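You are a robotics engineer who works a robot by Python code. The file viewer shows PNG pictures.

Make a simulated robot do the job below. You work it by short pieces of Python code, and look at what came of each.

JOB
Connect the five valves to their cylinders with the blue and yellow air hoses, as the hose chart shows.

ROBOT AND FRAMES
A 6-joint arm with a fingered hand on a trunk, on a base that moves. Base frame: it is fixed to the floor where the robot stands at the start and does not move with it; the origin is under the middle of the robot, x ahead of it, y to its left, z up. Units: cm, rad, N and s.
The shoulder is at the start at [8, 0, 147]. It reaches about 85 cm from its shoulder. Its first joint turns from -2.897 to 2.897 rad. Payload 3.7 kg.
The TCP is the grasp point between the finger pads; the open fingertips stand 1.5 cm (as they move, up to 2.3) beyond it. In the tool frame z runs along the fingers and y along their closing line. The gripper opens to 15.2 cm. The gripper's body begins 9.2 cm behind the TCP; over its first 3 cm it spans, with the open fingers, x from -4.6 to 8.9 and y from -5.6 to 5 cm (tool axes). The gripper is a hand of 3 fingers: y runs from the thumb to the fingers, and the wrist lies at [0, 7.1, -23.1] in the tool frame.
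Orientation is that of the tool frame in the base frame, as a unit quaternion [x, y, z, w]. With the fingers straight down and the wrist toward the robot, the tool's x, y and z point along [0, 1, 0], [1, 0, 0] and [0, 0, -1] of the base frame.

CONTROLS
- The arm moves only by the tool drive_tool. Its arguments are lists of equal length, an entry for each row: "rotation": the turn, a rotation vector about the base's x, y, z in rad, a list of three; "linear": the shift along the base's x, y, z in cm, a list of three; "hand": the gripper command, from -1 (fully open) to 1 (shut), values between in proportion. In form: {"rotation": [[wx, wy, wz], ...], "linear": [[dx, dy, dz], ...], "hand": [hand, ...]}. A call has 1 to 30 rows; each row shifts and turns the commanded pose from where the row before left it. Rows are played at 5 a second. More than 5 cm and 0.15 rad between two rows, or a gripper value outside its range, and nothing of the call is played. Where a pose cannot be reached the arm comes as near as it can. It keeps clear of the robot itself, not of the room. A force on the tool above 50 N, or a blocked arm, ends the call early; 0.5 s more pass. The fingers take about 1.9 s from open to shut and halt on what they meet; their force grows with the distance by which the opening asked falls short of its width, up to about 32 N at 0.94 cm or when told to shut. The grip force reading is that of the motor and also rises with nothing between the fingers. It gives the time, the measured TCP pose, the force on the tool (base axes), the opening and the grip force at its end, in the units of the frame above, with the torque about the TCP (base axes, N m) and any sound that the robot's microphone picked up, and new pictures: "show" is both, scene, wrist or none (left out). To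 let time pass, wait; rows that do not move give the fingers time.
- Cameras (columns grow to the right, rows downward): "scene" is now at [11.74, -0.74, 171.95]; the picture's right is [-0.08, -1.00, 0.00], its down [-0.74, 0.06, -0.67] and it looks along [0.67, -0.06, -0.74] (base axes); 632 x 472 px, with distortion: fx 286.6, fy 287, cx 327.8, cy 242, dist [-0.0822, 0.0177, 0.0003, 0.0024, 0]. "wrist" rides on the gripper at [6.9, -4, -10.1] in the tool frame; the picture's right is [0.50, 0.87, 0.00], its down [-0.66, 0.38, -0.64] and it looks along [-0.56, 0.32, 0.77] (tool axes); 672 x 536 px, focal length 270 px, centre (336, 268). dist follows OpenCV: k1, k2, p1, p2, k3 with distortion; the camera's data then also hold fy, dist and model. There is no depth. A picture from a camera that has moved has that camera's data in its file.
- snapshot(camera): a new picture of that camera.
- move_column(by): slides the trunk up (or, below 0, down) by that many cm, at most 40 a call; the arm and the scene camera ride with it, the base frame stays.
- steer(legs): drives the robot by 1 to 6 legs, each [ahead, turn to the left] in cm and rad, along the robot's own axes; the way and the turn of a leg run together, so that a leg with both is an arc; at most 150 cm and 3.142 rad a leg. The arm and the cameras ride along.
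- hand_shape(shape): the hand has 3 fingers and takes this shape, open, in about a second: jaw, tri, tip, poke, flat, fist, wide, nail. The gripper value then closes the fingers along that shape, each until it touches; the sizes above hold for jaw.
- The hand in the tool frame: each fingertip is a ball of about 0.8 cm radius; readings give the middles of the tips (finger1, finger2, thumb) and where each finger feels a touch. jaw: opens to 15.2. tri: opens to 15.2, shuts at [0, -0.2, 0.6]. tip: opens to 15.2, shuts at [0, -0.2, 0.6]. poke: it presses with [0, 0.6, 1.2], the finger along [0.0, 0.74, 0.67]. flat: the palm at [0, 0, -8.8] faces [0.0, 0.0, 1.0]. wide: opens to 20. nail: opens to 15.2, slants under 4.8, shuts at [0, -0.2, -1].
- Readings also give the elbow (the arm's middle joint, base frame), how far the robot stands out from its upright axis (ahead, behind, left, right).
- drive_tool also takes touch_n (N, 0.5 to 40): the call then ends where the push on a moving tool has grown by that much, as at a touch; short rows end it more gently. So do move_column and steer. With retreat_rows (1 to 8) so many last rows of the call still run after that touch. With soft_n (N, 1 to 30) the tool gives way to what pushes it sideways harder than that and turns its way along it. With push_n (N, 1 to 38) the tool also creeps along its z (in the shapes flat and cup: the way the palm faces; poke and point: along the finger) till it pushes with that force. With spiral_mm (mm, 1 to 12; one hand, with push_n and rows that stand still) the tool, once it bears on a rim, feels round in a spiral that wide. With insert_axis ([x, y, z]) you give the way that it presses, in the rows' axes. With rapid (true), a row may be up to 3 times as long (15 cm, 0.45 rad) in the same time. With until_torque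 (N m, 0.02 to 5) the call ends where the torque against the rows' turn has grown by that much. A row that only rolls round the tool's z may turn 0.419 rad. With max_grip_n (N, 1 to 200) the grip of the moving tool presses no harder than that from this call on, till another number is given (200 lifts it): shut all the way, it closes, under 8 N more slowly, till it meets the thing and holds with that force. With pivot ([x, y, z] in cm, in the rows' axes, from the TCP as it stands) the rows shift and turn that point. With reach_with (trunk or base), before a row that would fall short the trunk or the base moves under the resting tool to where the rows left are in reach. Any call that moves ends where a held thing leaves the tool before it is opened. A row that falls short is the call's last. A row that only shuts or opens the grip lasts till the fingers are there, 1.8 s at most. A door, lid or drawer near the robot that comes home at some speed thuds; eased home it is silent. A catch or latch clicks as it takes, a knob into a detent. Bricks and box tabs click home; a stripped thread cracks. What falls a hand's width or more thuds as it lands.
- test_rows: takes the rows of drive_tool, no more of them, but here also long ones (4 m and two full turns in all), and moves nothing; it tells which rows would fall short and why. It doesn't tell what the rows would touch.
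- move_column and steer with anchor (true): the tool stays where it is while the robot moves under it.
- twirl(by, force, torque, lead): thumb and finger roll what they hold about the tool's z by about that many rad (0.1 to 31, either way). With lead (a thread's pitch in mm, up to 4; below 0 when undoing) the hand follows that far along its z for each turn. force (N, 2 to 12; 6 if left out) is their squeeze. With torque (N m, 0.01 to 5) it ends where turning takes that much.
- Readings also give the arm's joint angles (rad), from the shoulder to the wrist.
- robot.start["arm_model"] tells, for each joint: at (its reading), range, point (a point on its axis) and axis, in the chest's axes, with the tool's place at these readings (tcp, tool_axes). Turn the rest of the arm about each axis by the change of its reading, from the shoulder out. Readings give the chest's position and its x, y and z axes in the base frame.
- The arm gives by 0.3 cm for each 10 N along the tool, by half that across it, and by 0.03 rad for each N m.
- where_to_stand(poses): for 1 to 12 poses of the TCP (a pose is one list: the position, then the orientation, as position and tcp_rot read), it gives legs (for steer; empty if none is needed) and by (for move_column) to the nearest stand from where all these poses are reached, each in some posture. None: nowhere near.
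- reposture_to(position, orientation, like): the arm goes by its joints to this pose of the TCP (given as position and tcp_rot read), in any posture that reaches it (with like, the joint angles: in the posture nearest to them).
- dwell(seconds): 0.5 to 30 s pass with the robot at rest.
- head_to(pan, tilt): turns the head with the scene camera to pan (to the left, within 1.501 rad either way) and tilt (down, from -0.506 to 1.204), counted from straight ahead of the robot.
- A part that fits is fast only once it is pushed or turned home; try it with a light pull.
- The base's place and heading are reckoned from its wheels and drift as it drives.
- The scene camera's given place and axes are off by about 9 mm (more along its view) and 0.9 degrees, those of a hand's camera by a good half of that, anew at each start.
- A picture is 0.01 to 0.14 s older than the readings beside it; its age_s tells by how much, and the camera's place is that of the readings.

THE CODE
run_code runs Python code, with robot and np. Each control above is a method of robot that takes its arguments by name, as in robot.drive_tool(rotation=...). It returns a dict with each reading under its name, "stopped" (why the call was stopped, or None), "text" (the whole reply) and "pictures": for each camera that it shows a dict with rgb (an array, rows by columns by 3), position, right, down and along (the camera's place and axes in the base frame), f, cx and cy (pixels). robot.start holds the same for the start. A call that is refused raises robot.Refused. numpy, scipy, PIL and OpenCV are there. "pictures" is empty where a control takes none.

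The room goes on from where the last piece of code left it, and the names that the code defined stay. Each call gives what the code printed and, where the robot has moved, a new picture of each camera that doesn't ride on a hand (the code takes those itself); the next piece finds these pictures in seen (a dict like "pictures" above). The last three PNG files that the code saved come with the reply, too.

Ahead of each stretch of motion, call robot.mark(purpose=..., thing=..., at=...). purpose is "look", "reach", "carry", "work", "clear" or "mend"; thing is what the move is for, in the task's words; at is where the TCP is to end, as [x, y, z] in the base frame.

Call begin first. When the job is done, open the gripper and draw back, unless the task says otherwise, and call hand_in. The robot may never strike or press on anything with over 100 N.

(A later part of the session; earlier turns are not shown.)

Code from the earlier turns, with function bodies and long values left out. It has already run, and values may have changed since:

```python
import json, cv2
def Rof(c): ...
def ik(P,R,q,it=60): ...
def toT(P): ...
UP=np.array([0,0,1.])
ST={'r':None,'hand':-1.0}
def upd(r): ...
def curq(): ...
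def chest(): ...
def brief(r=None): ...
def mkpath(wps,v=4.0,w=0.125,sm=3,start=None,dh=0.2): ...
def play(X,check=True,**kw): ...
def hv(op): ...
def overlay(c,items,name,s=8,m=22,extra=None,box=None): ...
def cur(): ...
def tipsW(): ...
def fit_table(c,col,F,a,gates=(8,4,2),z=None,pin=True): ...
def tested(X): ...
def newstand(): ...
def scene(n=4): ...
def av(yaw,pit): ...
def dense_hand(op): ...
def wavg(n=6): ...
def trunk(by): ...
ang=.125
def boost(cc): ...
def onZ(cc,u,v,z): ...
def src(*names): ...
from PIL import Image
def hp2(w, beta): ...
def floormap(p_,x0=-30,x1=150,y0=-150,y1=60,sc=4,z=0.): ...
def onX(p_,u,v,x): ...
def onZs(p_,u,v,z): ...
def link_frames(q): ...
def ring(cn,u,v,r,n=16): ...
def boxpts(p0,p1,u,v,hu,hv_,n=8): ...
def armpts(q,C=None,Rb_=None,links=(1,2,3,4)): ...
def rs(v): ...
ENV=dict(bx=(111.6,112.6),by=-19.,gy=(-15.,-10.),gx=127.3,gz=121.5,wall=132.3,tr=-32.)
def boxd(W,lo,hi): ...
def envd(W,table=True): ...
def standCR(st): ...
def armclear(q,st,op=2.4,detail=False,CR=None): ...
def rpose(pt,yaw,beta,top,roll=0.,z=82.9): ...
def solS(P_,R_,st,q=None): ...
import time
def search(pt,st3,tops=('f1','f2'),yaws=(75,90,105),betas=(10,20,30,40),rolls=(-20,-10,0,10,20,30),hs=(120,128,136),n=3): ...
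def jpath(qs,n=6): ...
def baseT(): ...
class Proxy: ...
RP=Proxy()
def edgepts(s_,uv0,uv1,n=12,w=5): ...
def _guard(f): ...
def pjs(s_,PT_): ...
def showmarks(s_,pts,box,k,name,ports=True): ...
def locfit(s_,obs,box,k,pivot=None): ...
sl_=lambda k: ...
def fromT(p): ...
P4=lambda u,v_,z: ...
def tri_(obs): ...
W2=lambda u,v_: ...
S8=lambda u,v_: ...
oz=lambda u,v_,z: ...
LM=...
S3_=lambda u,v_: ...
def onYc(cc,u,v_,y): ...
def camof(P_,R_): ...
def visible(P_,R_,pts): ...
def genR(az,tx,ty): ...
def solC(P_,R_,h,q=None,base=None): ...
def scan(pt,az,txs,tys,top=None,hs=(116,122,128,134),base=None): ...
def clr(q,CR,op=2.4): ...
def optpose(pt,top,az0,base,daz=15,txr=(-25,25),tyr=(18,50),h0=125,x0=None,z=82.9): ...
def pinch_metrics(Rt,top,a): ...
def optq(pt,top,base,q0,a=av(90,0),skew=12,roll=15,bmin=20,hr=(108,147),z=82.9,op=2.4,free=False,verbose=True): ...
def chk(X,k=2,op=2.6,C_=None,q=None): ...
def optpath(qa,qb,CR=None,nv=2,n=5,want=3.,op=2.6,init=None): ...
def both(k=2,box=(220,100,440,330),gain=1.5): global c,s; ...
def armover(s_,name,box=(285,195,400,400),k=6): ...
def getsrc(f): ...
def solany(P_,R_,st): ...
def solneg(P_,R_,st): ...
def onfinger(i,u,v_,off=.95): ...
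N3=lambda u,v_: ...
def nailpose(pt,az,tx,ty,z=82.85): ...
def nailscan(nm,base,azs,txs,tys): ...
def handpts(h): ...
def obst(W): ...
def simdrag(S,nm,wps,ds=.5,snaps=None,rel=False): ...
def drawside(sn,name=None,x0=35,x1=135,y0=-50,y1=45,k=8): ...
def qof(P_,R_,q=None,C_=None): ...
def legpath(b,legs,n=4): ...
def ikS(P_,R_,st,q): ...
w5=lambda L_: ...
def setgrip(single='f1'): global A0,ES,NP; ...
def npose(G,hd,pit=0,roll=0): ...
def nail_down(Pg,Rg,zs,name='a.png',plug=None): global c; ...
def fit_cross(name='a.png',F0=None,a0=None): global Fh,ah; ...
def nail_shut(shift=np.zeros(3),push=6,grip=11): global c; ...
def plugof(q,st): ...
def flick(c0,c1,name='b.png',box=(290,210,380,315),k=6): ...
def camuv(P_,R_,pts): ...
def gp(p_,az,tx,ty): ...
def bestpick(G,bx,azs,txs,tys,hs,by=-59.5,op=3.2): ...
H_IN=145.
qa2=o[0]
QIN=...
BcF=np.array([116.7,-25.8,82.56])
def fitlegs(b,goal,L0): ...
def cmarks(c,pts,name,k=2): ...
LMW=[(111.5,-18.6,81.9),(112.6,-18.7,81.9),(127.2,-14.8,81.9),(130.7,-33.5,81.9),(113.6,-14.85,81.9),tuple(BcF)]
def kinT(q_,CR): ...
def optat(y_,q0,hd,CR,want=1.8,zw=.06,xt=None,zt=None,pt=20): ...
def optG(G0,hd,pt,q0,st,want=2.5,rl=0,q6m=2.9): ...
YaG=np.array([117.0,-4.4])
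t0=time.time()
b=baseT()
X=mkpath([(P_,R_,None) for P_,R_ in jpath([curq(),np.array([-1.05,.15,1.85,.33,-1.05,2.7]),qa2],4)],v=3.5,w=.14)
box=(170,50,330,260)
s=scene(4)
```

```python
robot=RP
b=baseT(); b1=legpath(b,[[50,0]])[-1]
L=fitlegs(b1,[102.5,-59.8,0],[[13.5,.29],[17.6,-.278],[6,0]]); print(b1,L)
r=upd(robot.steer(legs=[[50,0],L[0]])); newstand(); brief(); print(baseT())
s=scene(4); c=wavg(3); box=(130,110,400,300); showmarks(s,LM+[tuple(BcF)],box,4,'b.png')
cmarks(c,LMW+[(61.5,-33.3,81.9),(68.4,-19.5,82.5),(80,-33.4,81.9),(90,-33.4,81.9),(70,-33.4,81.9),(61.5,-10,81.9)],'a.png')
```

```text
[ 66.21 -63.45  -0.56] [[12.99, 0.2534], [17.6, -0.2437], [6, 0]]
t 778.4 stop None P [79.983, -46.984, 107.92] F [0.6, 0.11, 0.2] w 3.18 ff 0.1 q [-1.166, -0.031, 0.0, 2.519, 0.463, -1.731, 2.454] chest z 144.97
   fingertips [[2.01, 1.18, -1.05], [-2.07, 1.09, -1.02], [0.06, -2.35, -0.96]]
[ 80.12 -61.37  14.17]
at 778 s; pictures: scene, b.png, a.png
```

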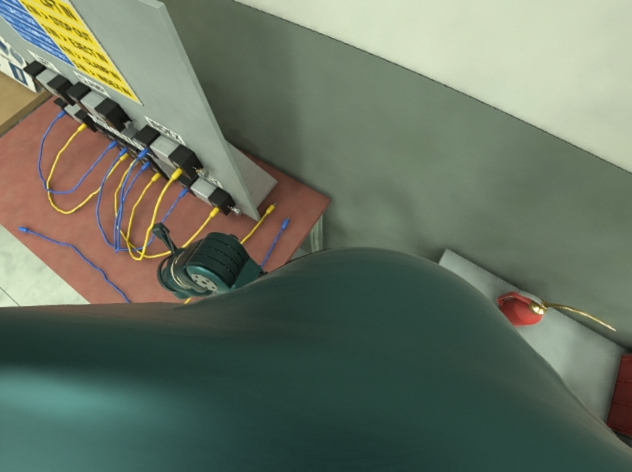

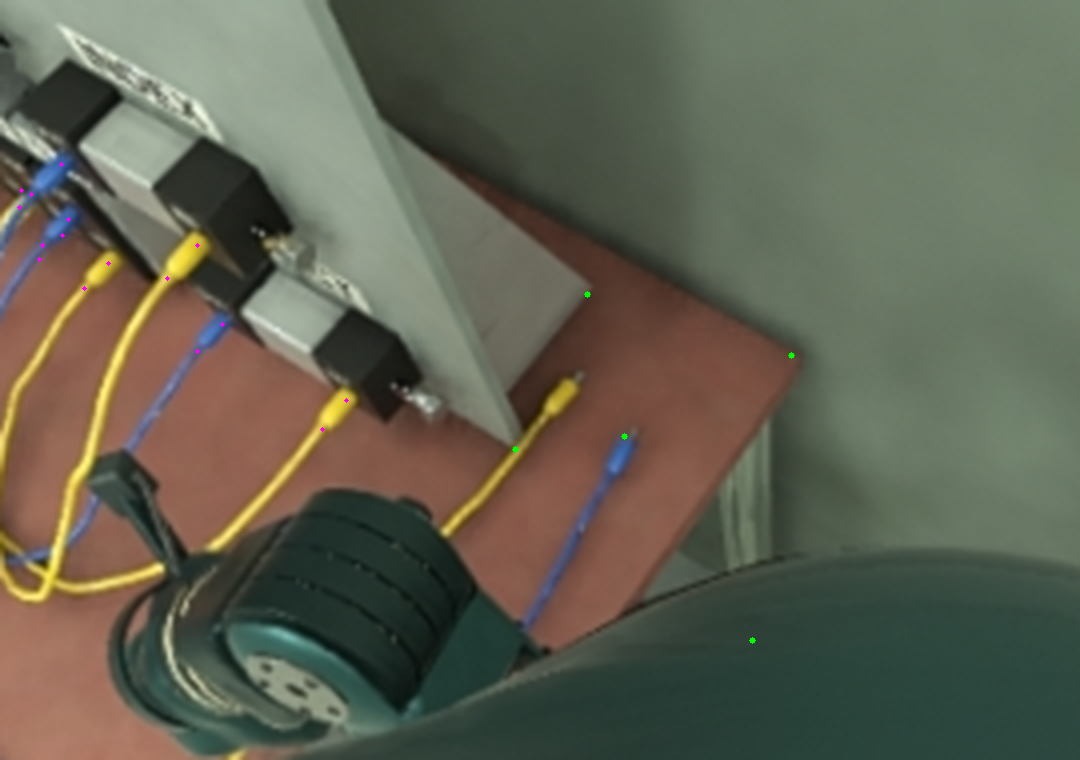

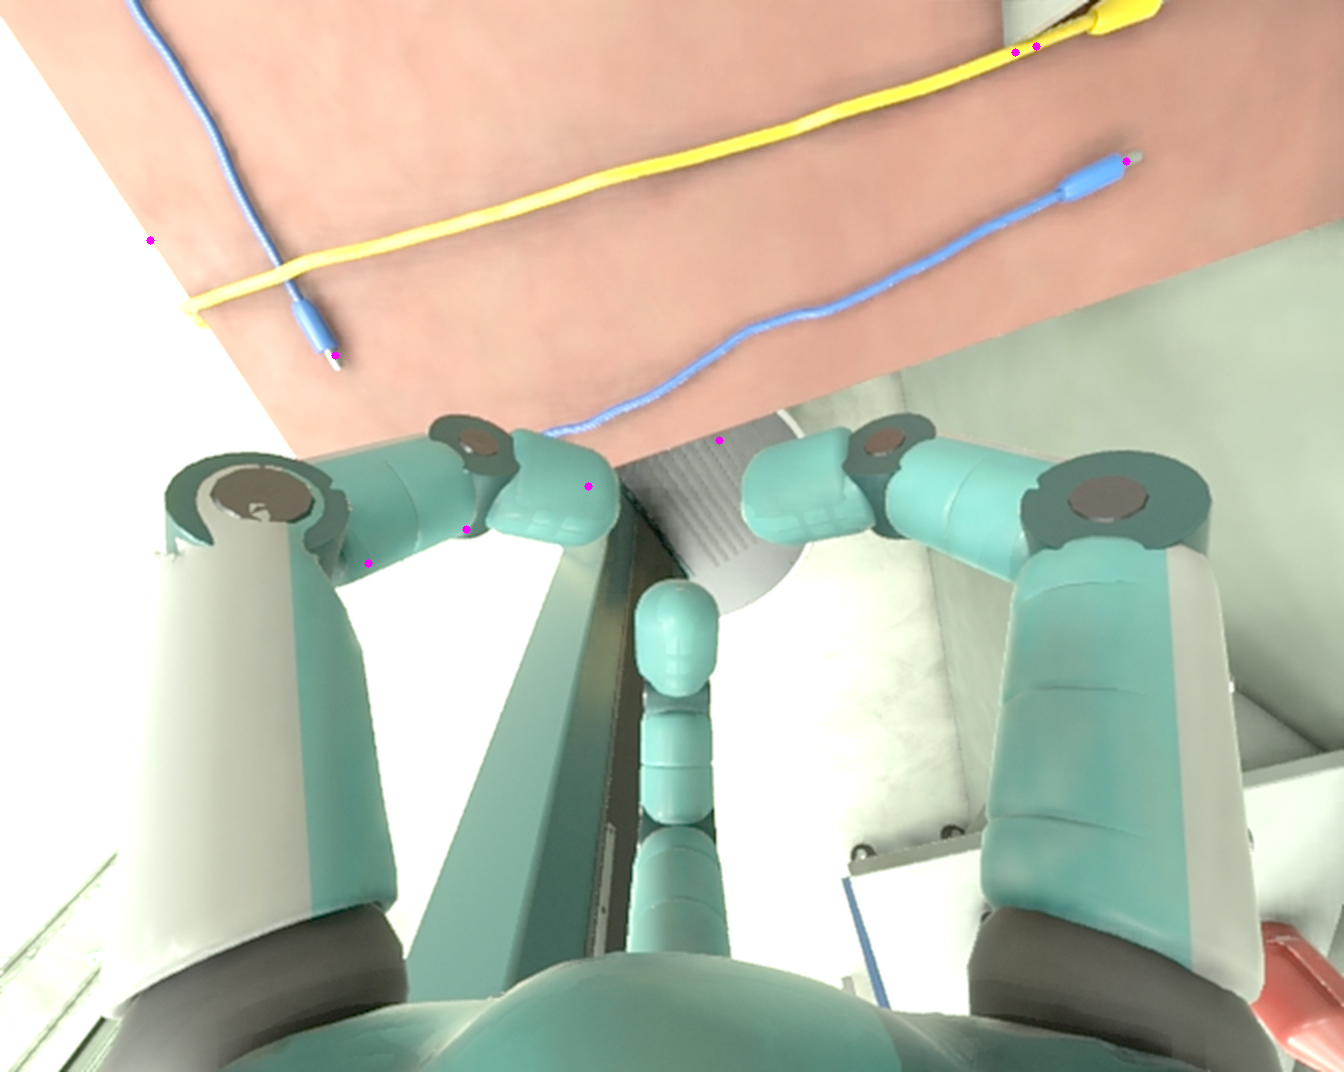

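```python
robot=RP
b=baseT(); L=[[16.2,-np.radians(b[2])],[6,0]]; print(legpath(b,L)[-1])
r=upd(robot.steer(legs=L)); newstand(); brief(); print(baseT())
c=wavg(3); cmarks(c,LMW,'a.png')
```

```text
[102.15 -59.37  -0.  ]
t 781.0 stop None P [109.663, -55.14, 107.9] F [0.5, -0.09, -0.5] w 3.18 ff 0.0 q [-1.168, -0.031, 0.0, 2.519, 0.463, -1.731, 2.454] chest z 144.84
   fingertips [[2.01, 1.18, -1.05], [-2.07, 1.09, -1.02], [0.06, -2.35, -0.96]]
[102.25 -59.11  -0.27]
at 781 s; pictures: scene, a.png
```

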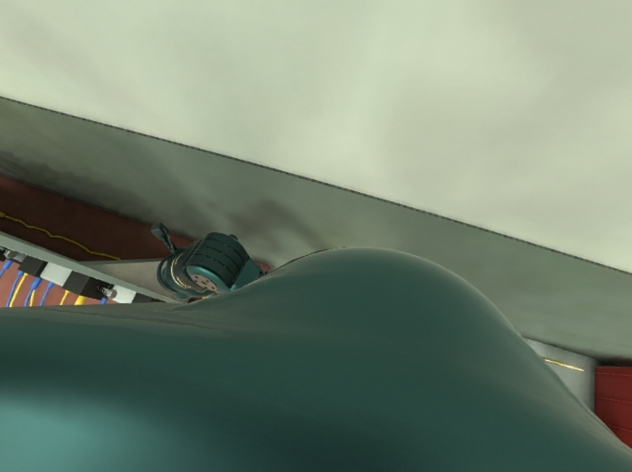

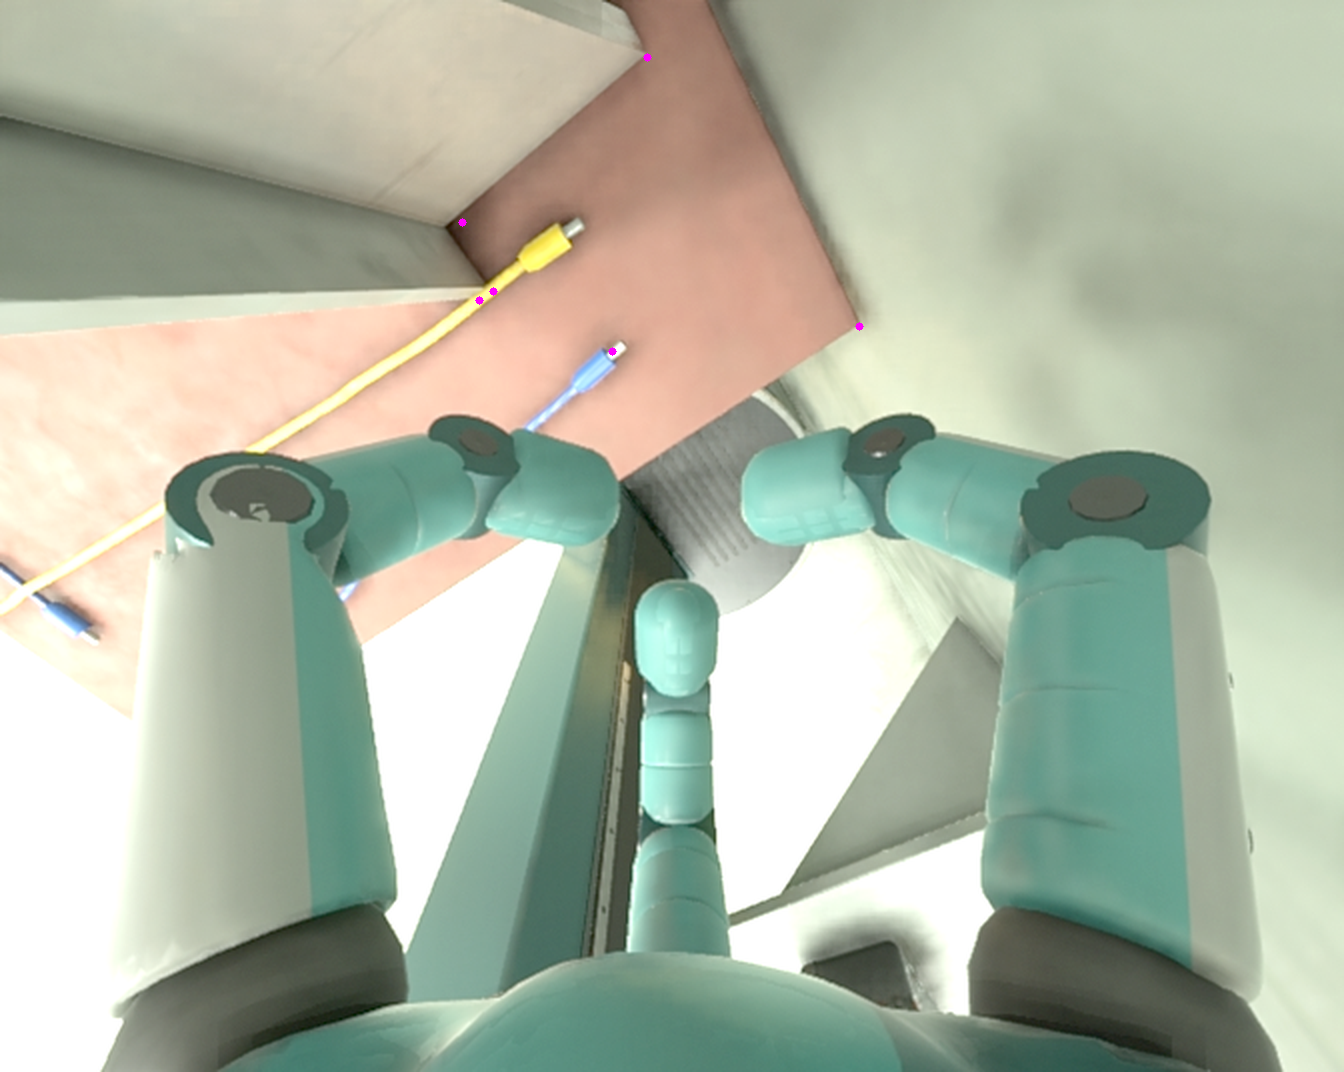

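```python
robot=RP
b=baseT(); CRb=standCR((*b,135)); P_,R_=nailpose(YaG+[1.2,0],-61,10,2,z=87.5); qh,e=ik(CRb[1].T@(P_-CRb[0]),CRb[1].T@R_,np.array([-1.3,.8,.9,.7,-1.1,2.2])); print(qh,e,{k:round(float(v),1) for k,v in clr(qh,CRb,2.8).items() if v<4})
CR=chest()
QI=[curq(),QIN[1],QIN[2],QIN[3],qh]
X=mkpath([(P_,R_,hv(2.8)) for P_,R_ in jpath(QI,4)],v=3.0,w=.12)
qs=chk(X,2,3.)
```

```text
[-1.28  0.66  0.99  0.69 -1.17  2.27] 0.0002455799394567752 {'arm-gusset': 1.7, 'arm-wall': 2.4, 'hand-board': 1.6, 'hand-gusset': 1.5, 'hand-cyl': 2.4}
0 [-1.17 -0.03  2.52  0.46 -1.74  2.46] 0.0 [119.4 -28.8 107.9] hand-board 5.5
2 [-1.19  0.07  2.44  0.43 -1.75  2.49] 0.0 [120.3 -26.1 108.5] hand-board 4.2
4 [-1.23  0.26  2.29  0.36 -1.79  2.55] 0.0 [121.8 -21.  110.6] hand-gusset 2.9
6 [-1.27  0.43  2.11  0.31 -1.79  2.57] 0.0 [122.6 -15.8 113.1] hand-wall 2.6
8 [-1.31  0.59  1.92  0.31 -1.75  2.53] 0.0 [122.7 -10.5 115.3] hand-wall 2.6
10 [-1.33  0.68  1.69  0.31 -1.65  2.48] 0.0 [122.7  -6.1 114.6] hand-wall 2.6
12 [-1.34  0.7   1.44  0.32 -1.5   2.41] 0.0 [122.6  -3.8 109.7] hand-wall 2.6
14 [-1.32  0.69  1.25  0.43 -1.37  2.36] 0.0 [121.2  -3.2 104.3] hand-gusset 2.5
16 [-1.29  0.67  1.08  0.6  -1.24  2.31] 0.0 [118.9  -3.9  99. ] hand-gusset 1.8
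18 [-1.28  0.66  0.99  0.69 -1.17  2.27] 0.0 [117.7  -4.4  96.4] hand-gusset 1.4
18 [-1.28  0.66  0.99  0.69 -1.17  2.27] 0.0 [117.7  -4.4  96.4] hand-gusset 1.4
at 781 s; pictures: none, as the robot has not moved
```

```python
robot=RP
r=play(tested(X)); brief()
c=wavg(3); cmarks(c,[(112.4,-12.3,81.9),(117.0,-5.8,82.56),(112.4,10,81.9),(112.4,0,81.9),(130.8,0,81.9)],'a.png')
```

```text
t 785.1 stop None P [113.291, -31.196, 96.41] F [-0.1, 0.1, -0.7] w 2.7 ff 0.0 q [-1.279, 0.656, 0.0, 0.979, 0.691, -1.171, 2.276] chest z 144.88
   fingertips [[1.92, 1.1, -0.96], [-1.93, 1.07, -0.93], [0.01, -2.22, -1.03]]
   joints allow a turn about the tool's z of [0.524, -0.698]
at 785 s; pictures: scene, a.png
```

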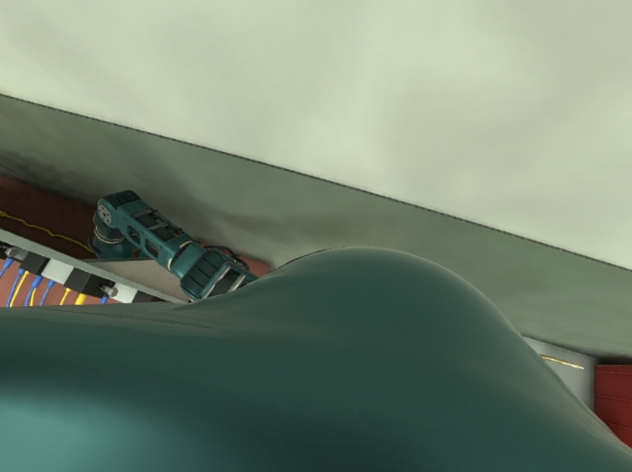

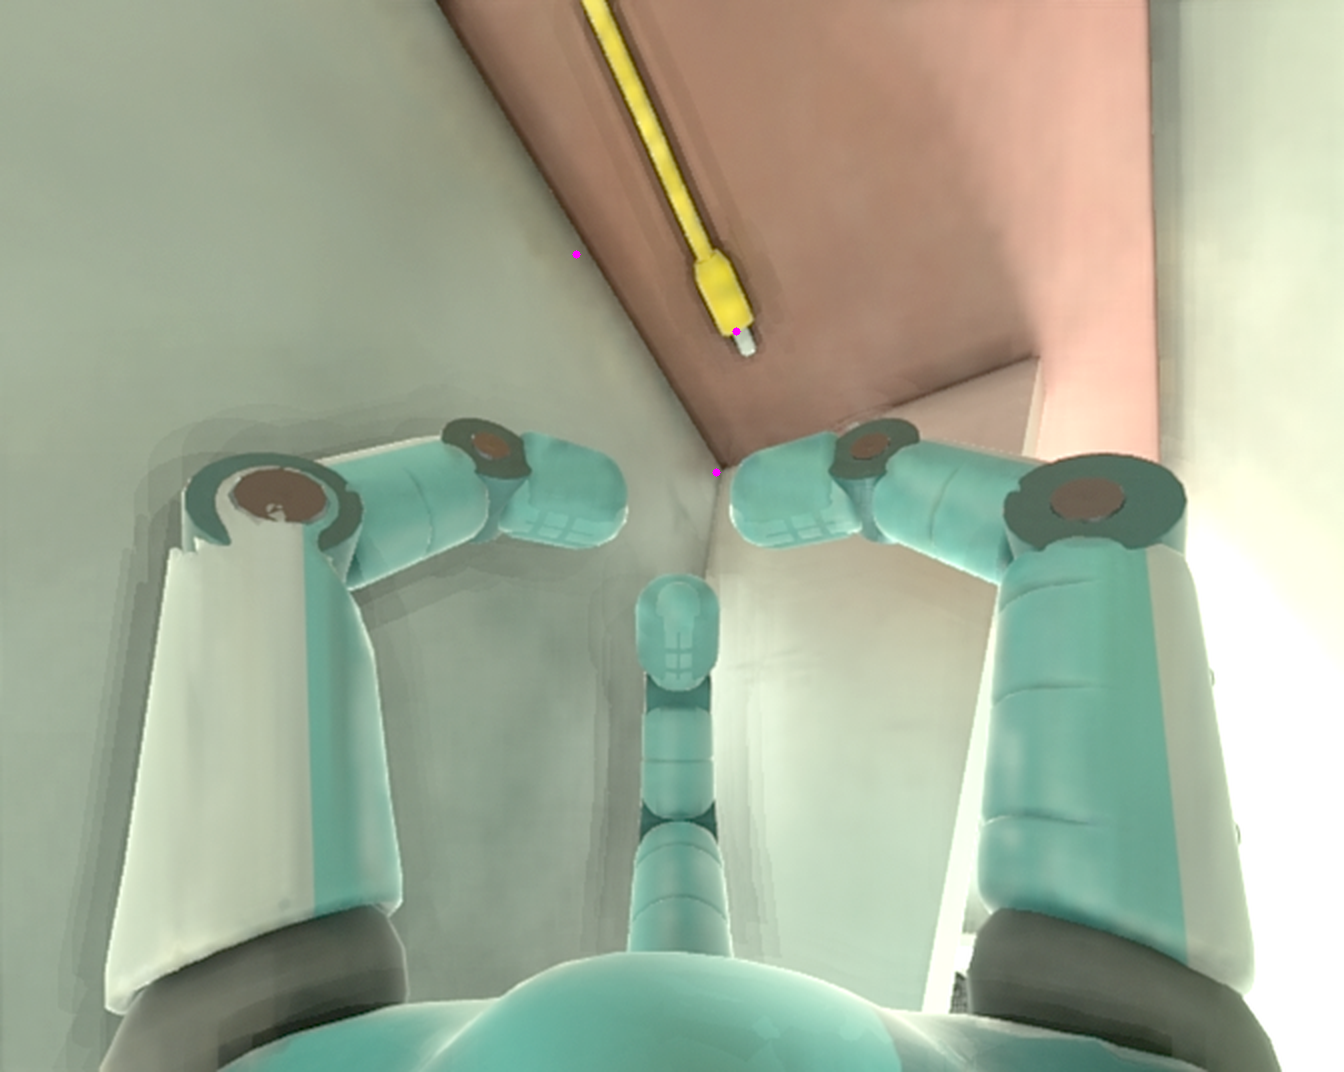

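```python
robot=RP
for uv in [(725,467),(587,245),(436,0),(1040,353),(1152,0),(1160,450)]: print(onZ(c,uv[0]/2-.25,uv[1]/2-.25,81.9).round(2))
Fa,aa,qa_,e=fit_table(c,'Y',fromT([117.1,-5.8,82.56]),fromT(av(-92,0)),gates=(5,3,2)); print(toT(Fa),ang(toT(aa)),e)
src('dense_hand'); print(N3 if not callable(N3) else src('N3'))
hp=dense_hand(2.8); P,R=cur()
Wh=P+hp[:,:3]@R.T
im=np.array(Image.fromarray(boost(c)['rgb']).resize((1344,1072),Image.LANCZOS))
for w_,r_ in zip(Wh,hp[:,3]):
    Q_=(w_-c['position'])@Rof(c)
    if Q_[2]>1.5: cv2.circle(im,(int((336+270*Q_[0]/Q_[2]+.5)*2),int((268+270*Q_[1]/Q_[2]+.5)*2)),int(540*r_/Q_[2]),(255,0,255),1)
Image.fromarray(im).save('a.png')
```

```text
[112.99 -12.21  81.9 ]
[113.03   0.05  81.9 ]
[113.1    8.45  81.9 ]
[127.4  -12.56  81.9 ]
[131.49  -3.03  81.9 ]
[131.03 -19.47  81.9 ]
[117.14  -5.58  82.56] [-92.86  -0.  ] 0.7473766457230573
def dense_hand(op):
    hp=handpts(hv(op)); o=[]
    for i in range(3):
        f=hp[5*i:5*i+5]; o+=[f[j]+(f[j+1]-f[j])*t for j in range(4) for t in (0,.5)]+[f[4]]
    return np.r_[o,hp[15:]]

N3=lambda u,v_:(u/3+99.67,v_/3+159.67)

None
at 785 s; pictures: a.png
```

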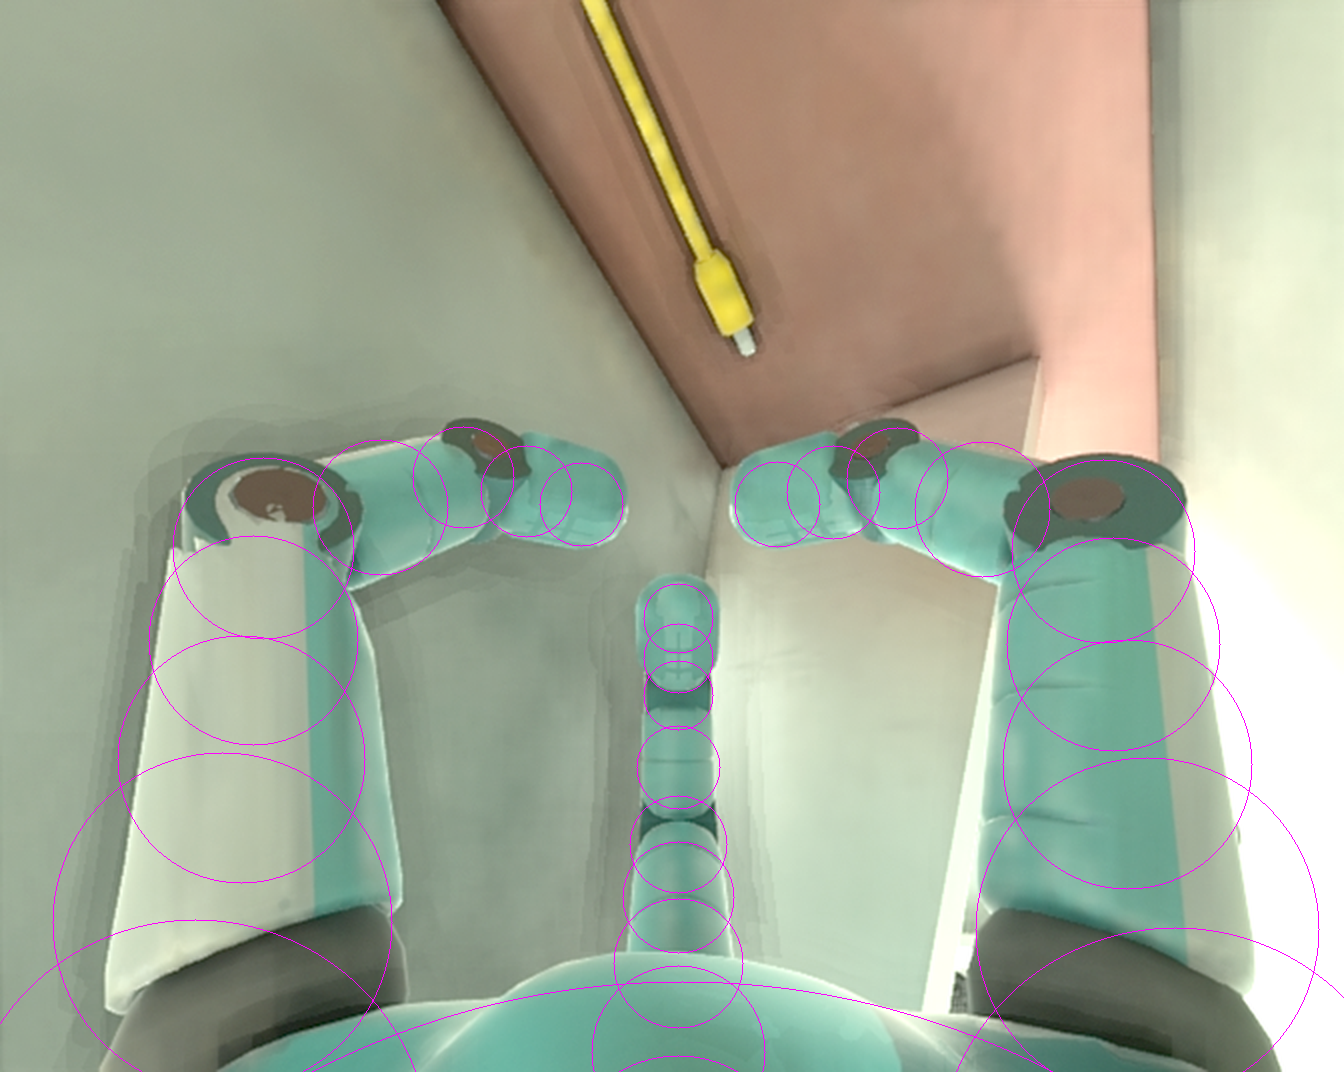

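```python
robot=RP
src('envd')
ENV0=dict(ENV); ENV.update(bx=(111.8,112.95),gx=127.45,wall=131.9,gy=(-14.6,-12.3))
b=baseT(); Ga=toT(Fa-1.4*aa)[:2]; print(Ga,b)
def bp(G,azs,txs,tys,hs,op=2.7,z=83.15):
    out=[]
    for az in azs:
      for tx in txs:
        for ty in tys:
          for h in hs:
            CR=standCR((*b,h)); P_,R_=nailpose(G,az,tx,ty,z=z); q_,e=ik(CR[1].T@(P_-CR[0]),CR[1].T@R_,np.array([-1.3,1.0,.9,.4,-1.6,2.5]))
            if e>.05 or q_[2]<.5: continue
            o=clr(q_,CR,op); out.append((round(float(min(o.values())),2),az,tx,ty,h,q_.round(2).tolist(),{k:round(float(v),1) for k,v in o.items() if v<1.4}))
    return sorted(out,key=lambda x:-x[0])
out=bp(Ga+[.4,0],(-66,-63,-60,-57),(11,13,15),(0,2,4),(132,134,135))
for tx in (11,13,15):
    for x in [x for x in out if x[2]==tx][:3]: print(x)
```

```text
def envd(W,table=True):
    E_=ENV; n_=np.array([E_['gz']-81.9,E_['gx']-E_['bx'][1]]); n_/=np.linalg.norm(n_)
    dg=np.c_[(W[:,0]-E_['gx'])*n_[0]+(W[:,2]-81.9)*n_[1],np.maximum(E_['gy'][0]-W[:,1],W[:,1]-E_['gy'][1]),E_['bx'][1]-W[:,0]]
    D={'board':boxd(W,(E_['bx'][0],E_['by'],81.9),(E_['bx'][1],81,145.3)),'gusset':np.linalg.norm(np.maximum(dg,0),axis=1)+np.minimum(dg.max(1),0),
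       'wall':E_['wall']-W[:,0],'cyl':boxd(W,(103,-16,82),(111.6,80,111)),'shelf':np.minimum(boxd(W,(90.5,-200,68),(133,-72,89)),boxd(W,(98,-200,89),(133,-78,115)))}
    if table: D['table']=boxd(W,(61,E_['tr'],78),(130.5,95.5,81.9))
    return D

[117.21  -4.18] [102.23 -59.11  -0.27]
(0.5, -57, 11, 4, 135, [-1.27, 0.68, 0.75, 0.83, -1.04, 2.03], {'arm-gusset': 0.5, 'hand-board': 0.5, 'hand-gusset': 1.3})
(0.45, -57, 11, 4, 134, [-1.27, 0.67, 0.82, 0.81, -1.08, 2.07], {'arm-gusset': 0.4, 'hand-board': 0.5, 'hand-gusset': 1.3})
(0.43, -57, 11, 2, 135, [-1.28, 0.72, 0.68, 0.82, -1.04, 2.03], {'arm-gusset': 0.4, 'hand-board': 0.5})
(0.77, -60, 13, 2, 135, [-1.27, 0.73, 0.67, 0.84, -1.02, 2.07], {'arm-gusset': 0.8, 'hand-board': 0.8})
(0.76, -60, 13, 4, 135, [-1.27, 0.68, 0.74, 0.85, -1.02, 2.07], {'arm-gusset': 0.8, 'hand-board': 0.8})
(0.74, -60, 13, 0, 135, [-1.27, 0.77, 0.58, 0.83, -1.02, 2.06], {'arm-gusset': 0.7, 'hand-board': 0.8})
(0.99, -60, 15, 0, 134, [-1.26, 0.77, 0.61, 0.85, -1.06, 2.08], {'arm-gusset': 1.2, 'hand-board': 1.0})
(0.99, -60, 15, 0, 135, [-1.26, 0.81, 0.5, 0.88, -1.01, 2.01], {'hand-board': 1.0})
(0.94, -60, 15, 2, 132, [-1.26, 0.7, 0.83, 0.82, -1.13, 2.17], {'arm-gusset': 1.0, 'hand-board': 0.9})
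at 785 s; pictures: none, as the robot has not moved
```

```python
robot=RP
for x_ in (120.8,121.8,122.8):
    out=bp(np.array([x_,Ga[1]]),(-62,-59),(-1,1,3),(0,2),(134,),z=82.9)
    for tx in (-1,1,3):
        for x in [x for x in out if x[2]==tx][:1]: print(x_,x)
```

```text
120.8 (-0.6, -62, -1, 0, 134, [-1.32, 0.69, 0.82, 0.52, -1.03, 2.23], {'arm-gusset': -0.6})
120.8 (-0.11, -59, 1, 2, 134, [-1.29, 0.68, 0.83, 0.6, -1.05, 2.13], {'arm-gusset': -0.1})
120.8 (0.4, -59, 3, 0, 134, [-1.28, 0.73, 0.73, 0.63, -1.05, 2.12], {'arm-gusset': 0.4})
121.8 (-0.02, -59, -1, 2, 134, [-1.29, 0.68, 0.83, 0.57, -1.04, 2.12], {'arm-gusset': -0.0})
121.8 (0.5, -59, 1, 0, 134, [-1.28, 0.73, 0.74, 0.6, -1.05, 2.11], {'arm-gusset': 0.5})
121.8 (1.18, -59, 3, 2, 134, [-1.26, 0.71, 0.77, 0.66, -1.05, 2.08], {'arm-gusset': 1.2})
122.8 (0.71, -59, -1, 2, 134, [-1.27, 0.7, 0.8, 0.59, -1.04, 2.1], {'arm-gusset': 0.7})
122.8 (1.4, -59, 1, 2, 134, [-1.25, 0.71, 0.77, 0.63, -1.04, 2.08], {})
122.8 (0.97, -62, 3, 2, 134, [-1.24, 0.71, 0.76, 0.65, -1.03, 2.12], {'arm-wall': 1.0})
at 785 s; pictures: none, as the robot has not moved
```

```python
robot=RP
print(ikS(*cur(),(*b,chest()[0][2]),curq()))
o=clr(curq(),standCR((*b,134)),2.7); print({k:round(float(v),1) for k,v in o.items() if v<2.5})
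r=trunk(134-chest()[0][2])
c=wavg(3)
Fa,aa,qa_,e=fit_table(c,'Y',Fa,aa,gates=(6,4,2)); print(toT(Fa),ang(toT(aa)),e)
Ga=toT(Fa-1.4*aa)[:2]; Pg,Rg=nailpose(Ga+[.35,0],-60,14,1,z=83.15)
tt=np.array(ST['r']['fingertips']); print(toT(Pg+tt@Rg.T))
q_=ikS(Pg,Rg,(*baseT(),chest()[0][2]),curq())[0]; print(q_,{k:round(float(v),1) for k,v in clr(q_,chest(),2.7).items() if v<2.5})
cmarks(c,[(112.95,y_,81.9) for y_ in (-12.3,-8,-4,0,4)]+[tuple(t) for t in toT(Pg+tt@Rg.T)],'a.png')
```

```text
(array([-1.28,  0.66,  0.98,  0.69, -1.18,  2.27]), np.float64(0.0), 'hand-board', np.float64(1.2))
{'arm-gusset': 0.9, 'hand-board': 1.1, 'hand-gusset': 1.4, 'hand-cyl': 2.4}
t 786.9 stop None P [113.338, -30.965, 85.6] F [-0.2, -0.2, -0.1] w 2.7 ff 0.1 q [-1.281, 0.658, 0.0, 0.986, 0.689, -1.175, 2.279] chest z 133.95
   fingertips [[1.92, 1.1, -0.96], [-1.93, 1.07, -0.93], [0.01, -2.22, -1.03]]
[117.1   -5.57  82.56] [-93.42  -0.  ] 0.9510791273214266
[[119.14  -4.16  82.71]
 [115.88  -6.06  83.46]
 [115.95  -2.24  83.61]]
[-1.27  0.74  0.69  0.83 -1.07  2.1 ] {'arm-gusset': 0.9, 'arm-wall': 2.1, 'hand-board': 0.7, 'hand-gusset': 1.6, 'hand-cyl': 2.0}
at 787 s; pictures: scene, a.png
```

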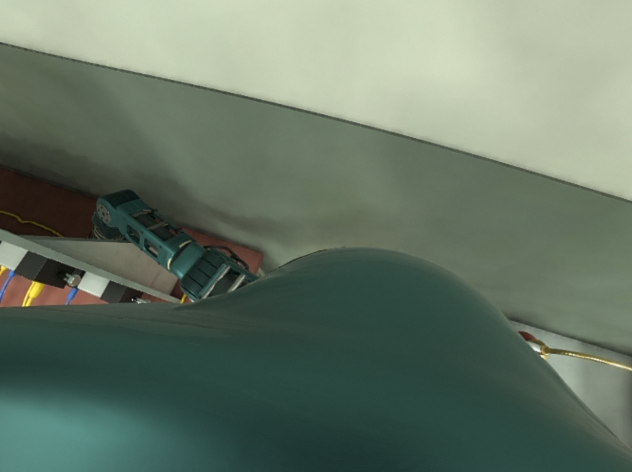

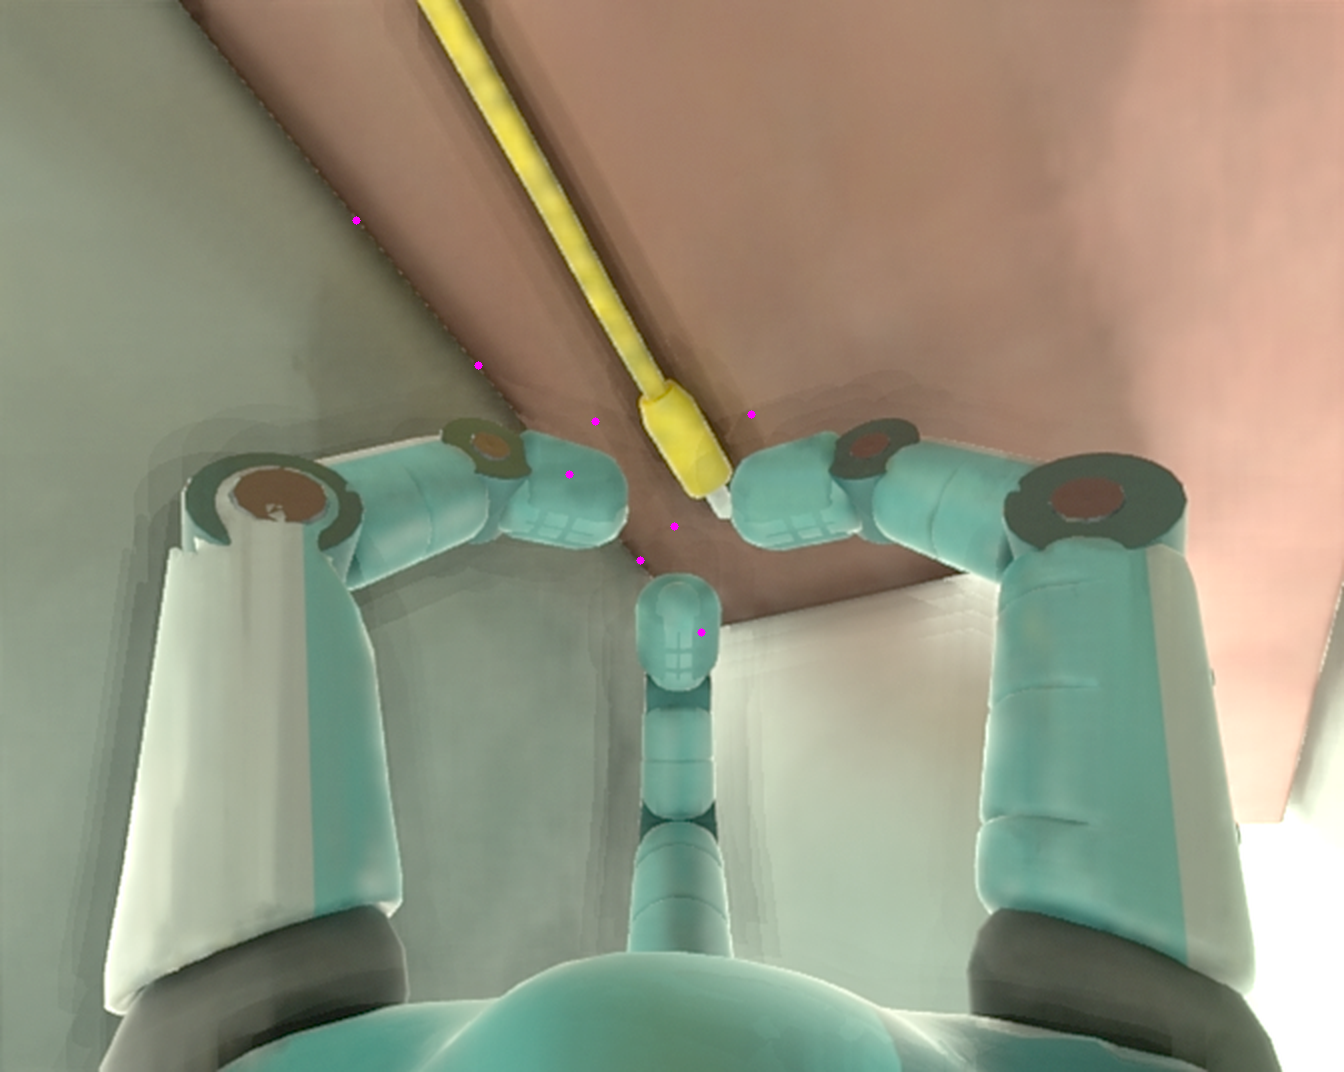

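```python
robot=RP
nail_down(Pg,Rg,82.85,plug=(Fa,aa))
Fa2,aa2,qb,e=fit_table(c,'Y',Fa,aa,gates=(4,3,2)); print(toT(Fa2),ang(toT(aa2)),e, 'centre back',(Fa2-tipsW().mean(0))@aa2,'lat',toT(Fa2-1.4*aa2-tipsW().mean(0)))
overlay(boost(c),[(Fa2,aa2,qb)],'a.png',6,box=(250,190,420,340),extra=[[t] for t in tipsW()])
```

```text
t 789.4 stop stopped in row 5: the force on the tool changed by as much as was asked; the commanded pose now lies on the row's line, as far along as the tool got P [112.754, -30.674, 82.49] F [-0.41, 0.59, 1.4] w 2.71 ff 0.1 q [-1.265, 0.731, 0.0, 0.702, 0.824, -1.07, 2.108] chest z 133.95
   fingertips [[1.92, 1.1, -0.96], [-1.93, 1.07, -0.93], [0.01, -2.22, -1.03]]
   touch [[3.97, 2.29, -0.79], None, None]
   joints allow a turn about the tool's z of [0.524, -0.175]
   stopped in row 5 the force on the tool changed by as much as was asked; the commanded pose now lies on the row's line, as far along as the tool got
[[119.16  -4.17  82.85]
 [115.9   -6.07  83.59]
 [115.97  -2.26  83.75]]
[117.15  -5.63  82.56] [-92.31  -0.  ] 0.9206560288832522 centre back 1.4623782726439156 lat [ 0.2  -0.07 -0.84]
at 789 s; pictures: scene, a.png
```

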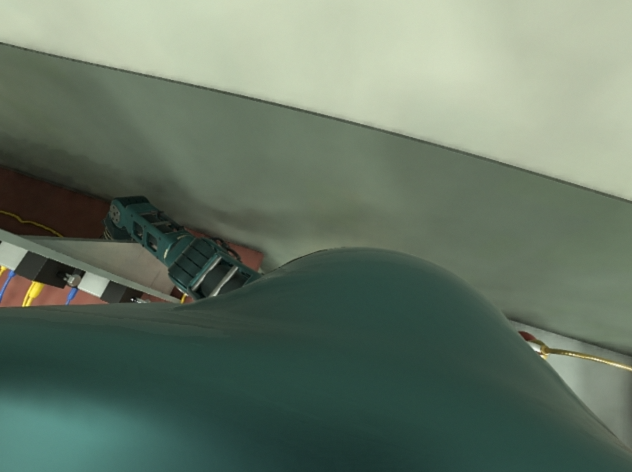

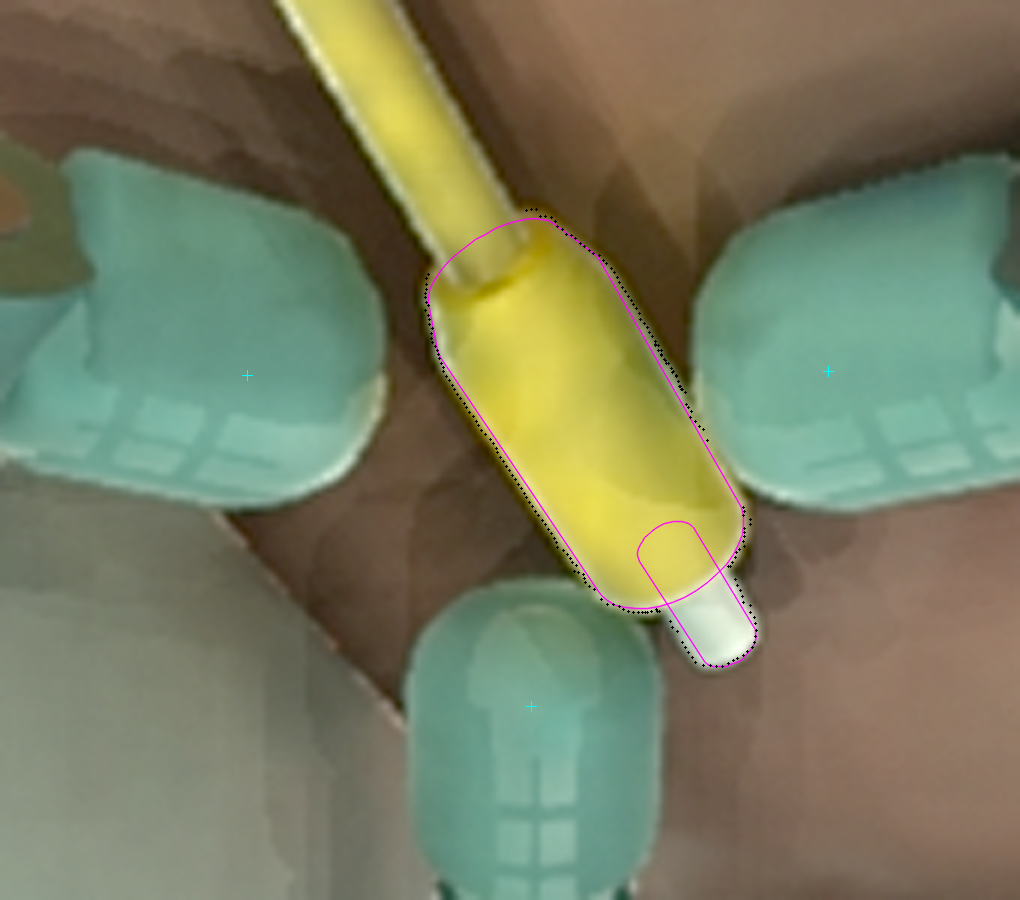

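```python
robot=RP
tt=np.array(ST['r']['fingertips']); W=[]
for x_,y_,tx,zl in [(117.8,-4.2,11.5,82.95),(118.6,-4.15,8.8,82.95),(120,-4.05,6.2,82.97),(122,-3.85,3,83.0)]:
    P_,R_=nailpose([x_,y_],-60,tx,1.0); P_=P_+UP*(zl-(P_+tt@R_.T)[:,2].min()); W.append((P_,R_,None))
    print(toT(P_+tt@R_.T).round(2).tolist())
X=mkpath(W,v=.7,w=.035,sm=2); qs=chk(X,1,2.7)
assert min(min(clr(q_,chest(),2.7).values()) for q_ in qs)>.45
robot.mark(purpose='work',thing='last yellow hose behind the board',at=X[-1,:3].tolist())
r=play(tested(X),touch_n=6); brief()
c=wavg(3); print(toT(tipsW())); Image.fromarray(boost(c)['rgb']).crop((200,100,470,370)).resize((1080,1080),Image.LANCZOS).save('a.png')
```

```text
[[119.42, -4.19, 82.95], [116.13, -6.09, 83.56], [116.19, -2.27, 83.71]]
[[120.24, -4.14, 82.95], [116.92, -6.04, 83.4], [116.98, -2.22, 83.56]]
[[121.65, -4.04, 82.97], [118.31, -5.94, 83.27], [118.37, -2.12, 83.43]]
[[123.66, -3.84, 83.0], [120.31, -5.74, 83.11], [120.35, -1.92, 83.28]]
0 [-1.26  0.74  0.69  0.83 -1.07  2.1 ] 0.0 [116.8  -4.2  82.5] hand-board 0.8
1 [-1.27  0.73  0.71  0.81 -1.07  2.11] 0.0 [116.9  -4.2  82.5] arm-gusset 0.8
2 [-1.28  0.72  0.74  0.77 -1.07  2.13] 0.0 [117.3  -4.2  82.4] arm-gusset 0.4
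3 [-1.28  0.72  0.75  0.73 -1.06  2.14] 0.0 [117.8  -4.1  82.4] arm-gusset 0.3
4 [-1.28  0.72  0.75  0.71 -1.06  2.14] 0.0 [118.4  -4.1  82.3] arm-gusset 0.4
5 [-1.27  0.73  0.74  0.7  -1.06  2.13] 0.0 [119.1  -4.   82.3] arm-gusset 0.6
6 [-1.27  0.73  0.74  0.68 -1.05  2.12] 0.0 [119.8  -4.   82.2] arm-gusset 0.8
7 [-1.26  0.74  0.72  0.67 -1.04  2.11] 0.0 [120.4  -3.9  82.2] arm-gusset 0.9
8 [-1.26  0.75  0.71  0.66 -1.04  2.1 ] 0.0 [121.1  -3.9  82.2] arm-gusset 1.1
9 [-1.26  0.75  0.71  0.65 -1.03  2.1 ] 0.0 [121.4  -3.8  82.2] arm-gusset 1.2
9 [-1.26  0.75  0.71  0.65 -1.03  2.1 ] 0.0 [121.4  -3.8  82.2] arm-gusset 1.2
Traceback (most recent call last):
  File "code596", line 7, in <module>
    assert min(min(clr(q_,chest(),2.7).values()) for q_ in qs)>.45
           ^^^^^^^^^^^^^^^^^^^^^^^^^^^^^^^^^^^^^^^^^^^^^^^^^^^^^^^
AssertionError
at 789 s; pictures: none, as the robot has not moved
```

```python
robot=RP
W=[]
for x_,y_,az,tx,zl in [(117.9,-4.2,-59.3,12,82.92),(118.8,-4.15,-58,9,82.93),(120.1,-4.05,-58,6.2,82.96),(122,-3.85,-59,3,83.0)]:
    P_,R_=nailpose([x_,y_],az,tx,0.5); P_=P_+UP*(zl-(P_+tt@R_.T)[:,2].min()); W.append((P_,R_,None))
X=mkpath(W,v=.7,w=.035,sm=2); qs=chk(X,1,2.7)
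assert min(min(clr(q_,chest(),2.7).values()) for q_ in qs)>.5
robot.mark(purpose='work',thing='last yellow hose behind the board',at=X[-1,:3].tolist())
r=play(tested(X),touch_n=6); brief()
c=wavg(3); print(toT(tipsW())); Image.fromarray(boost(c)['rgb']).crop((200,100,470,370)).resize((1080,1080),Image.LANCZOS).save('a.png')
```

```text
0 [-1.26  0.74  0.69  0.83 -1.07  2.1 ] 0.0 [116.8  -4.2  82.5] hand-board 0.8
1 [-1.27  0.74  0.69  0.81 -1.07  2.1 ] 0.0 [117.   -4.2  82.4] arm-gusset 0.8
2 [-1.27  0.74  0.7   0.78 -1.07  2.1 ] 0.0 [117.4  -4.2  82.4] arm-gusset 0.7
3 [-1.27  0.74  0.7   0.76 -1.07  2.09] 0.0 [117.9  -4.2  82.4] arm-gusset 0.6
4 [-1.27  0.75  0.7   0.74 -1.07  2.08] 0.0 [118.5  -4.1  82.3] arm-gusset 0.7
5 [-1.27  0.75  0.7   0.72 -1.07  2.08] 0.0 [119.1  -4.1  82.3] arm-gusset 0.7
6 [-1.27  0.75  0.69  0.7  -1.06  2.08] 0.0 [119.8  -4.   82.2] arm-gusset 0.8
7 [-1.26  0.76  0.69  0.68 -1.05  2.08] 0.0 [120.4  -4.   82.2] arm-gusset 1.0
8 [-1.26  0.76  0.68  0.66 -1.04  2.08] 0.0 [121.1  -3.9  82.2] arm-gusset 1.2
9 [-1.26  0.77  0.67  0.66 -1.04  2.07] 0.0 [121.4  -3.9  82.2] arm-gusset 1.3
9 [-1.26  0.77  0.67  0.66 -1.04  2.07] 0.0 [121.4  -3.9  82.2] arm-gusset 1.3
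t 791.8 stop None P [117.335, -31.408, 82.16] F [1.0, -0.29, -0.1] w 2.71 ff 0.1 q [-1.255, 0.761, 0.0, 0.684, 0.665, -1.044, 2.073] chest z 133.95
   fingertips [[1.92, 1.1, -0.96], [-1.93, 1.07, -0.93], [0.01, -2.22, -1.03]]
   joints allow a turn about the tool's z of [0.524, -0.175]
[[123.67  -3.84  83.  ]
 [120.36  -5.8   83.16]
 [120.34  -1.98  83.31]]
at 792 s; pictures: scene, a.png
```

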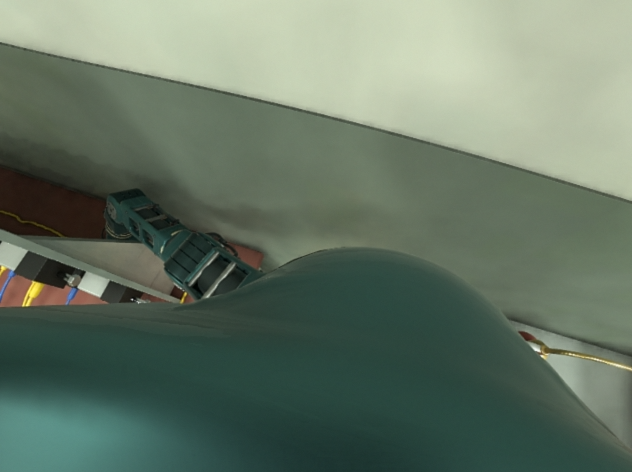

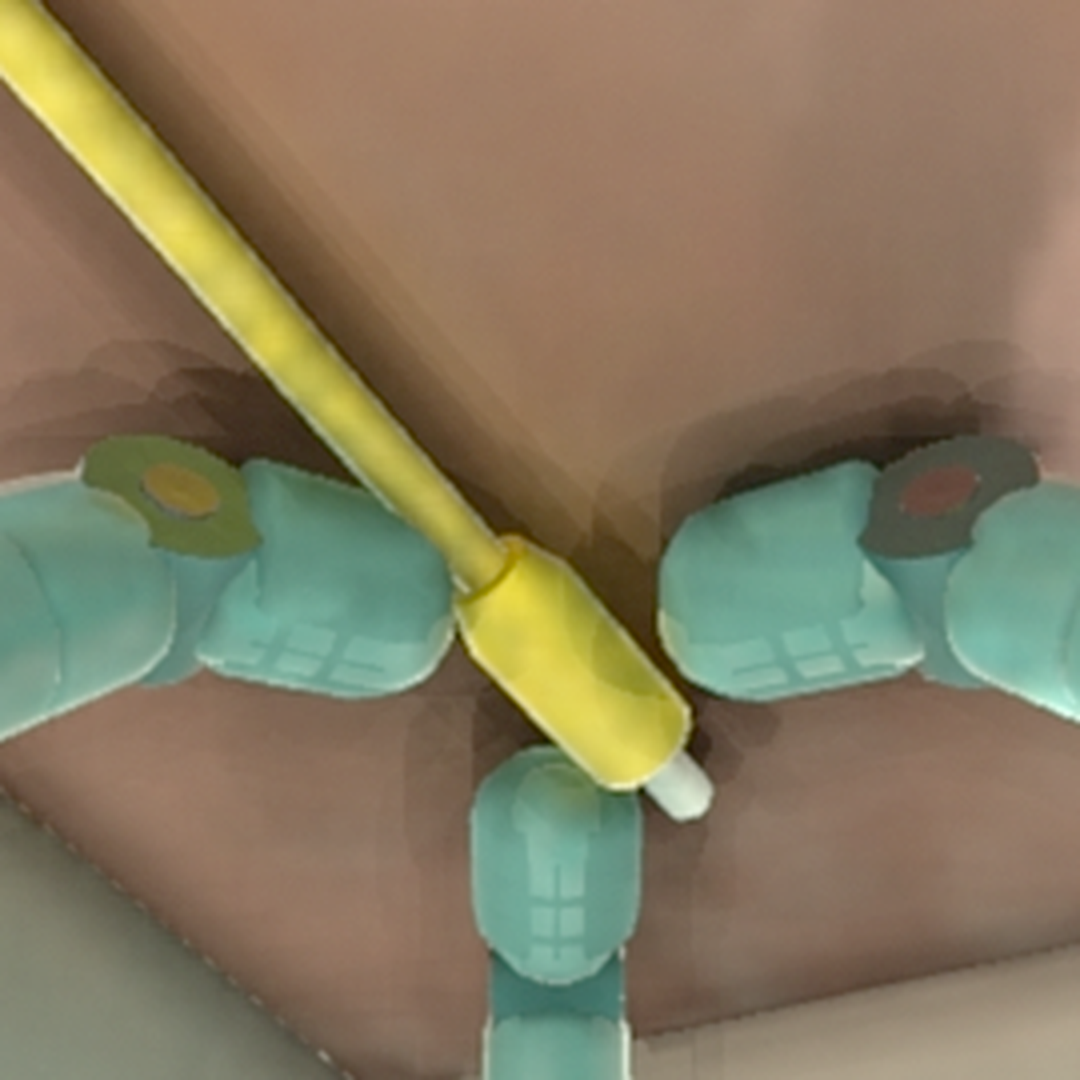

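```python
robot=RP
F0=onZ(c,200+650/4,100+745/4,82.56); print(F0)
Fa2,aa2,qb,e=fit_table(c,'Y',fromT(F0),fromT(av(-82,0)),gates=(6,4,3,2)); print(toT(Fa2),ang(toT(aa2)),e, 'centre back',(Fa2-tipsW().mean(0))@aa2,'lat',toT(Fa2-1.4*aa2-tipsW().mean(0)))
overlay(boost(c),[(Fa2,aa2,qb)],'a.png',6,box=(250,190,420,340),extra=[[t] for t in tipsW()])
```

```text
[121.76  -5.56  82.56]
[121.7   -5.43  82.56] [-82.08   0.  ] 0.883255277411297 centre back 1.5766698976076696 lat [ 0.05 -0.17 -0.6 ]
at 792 s; pictures: a.png
```

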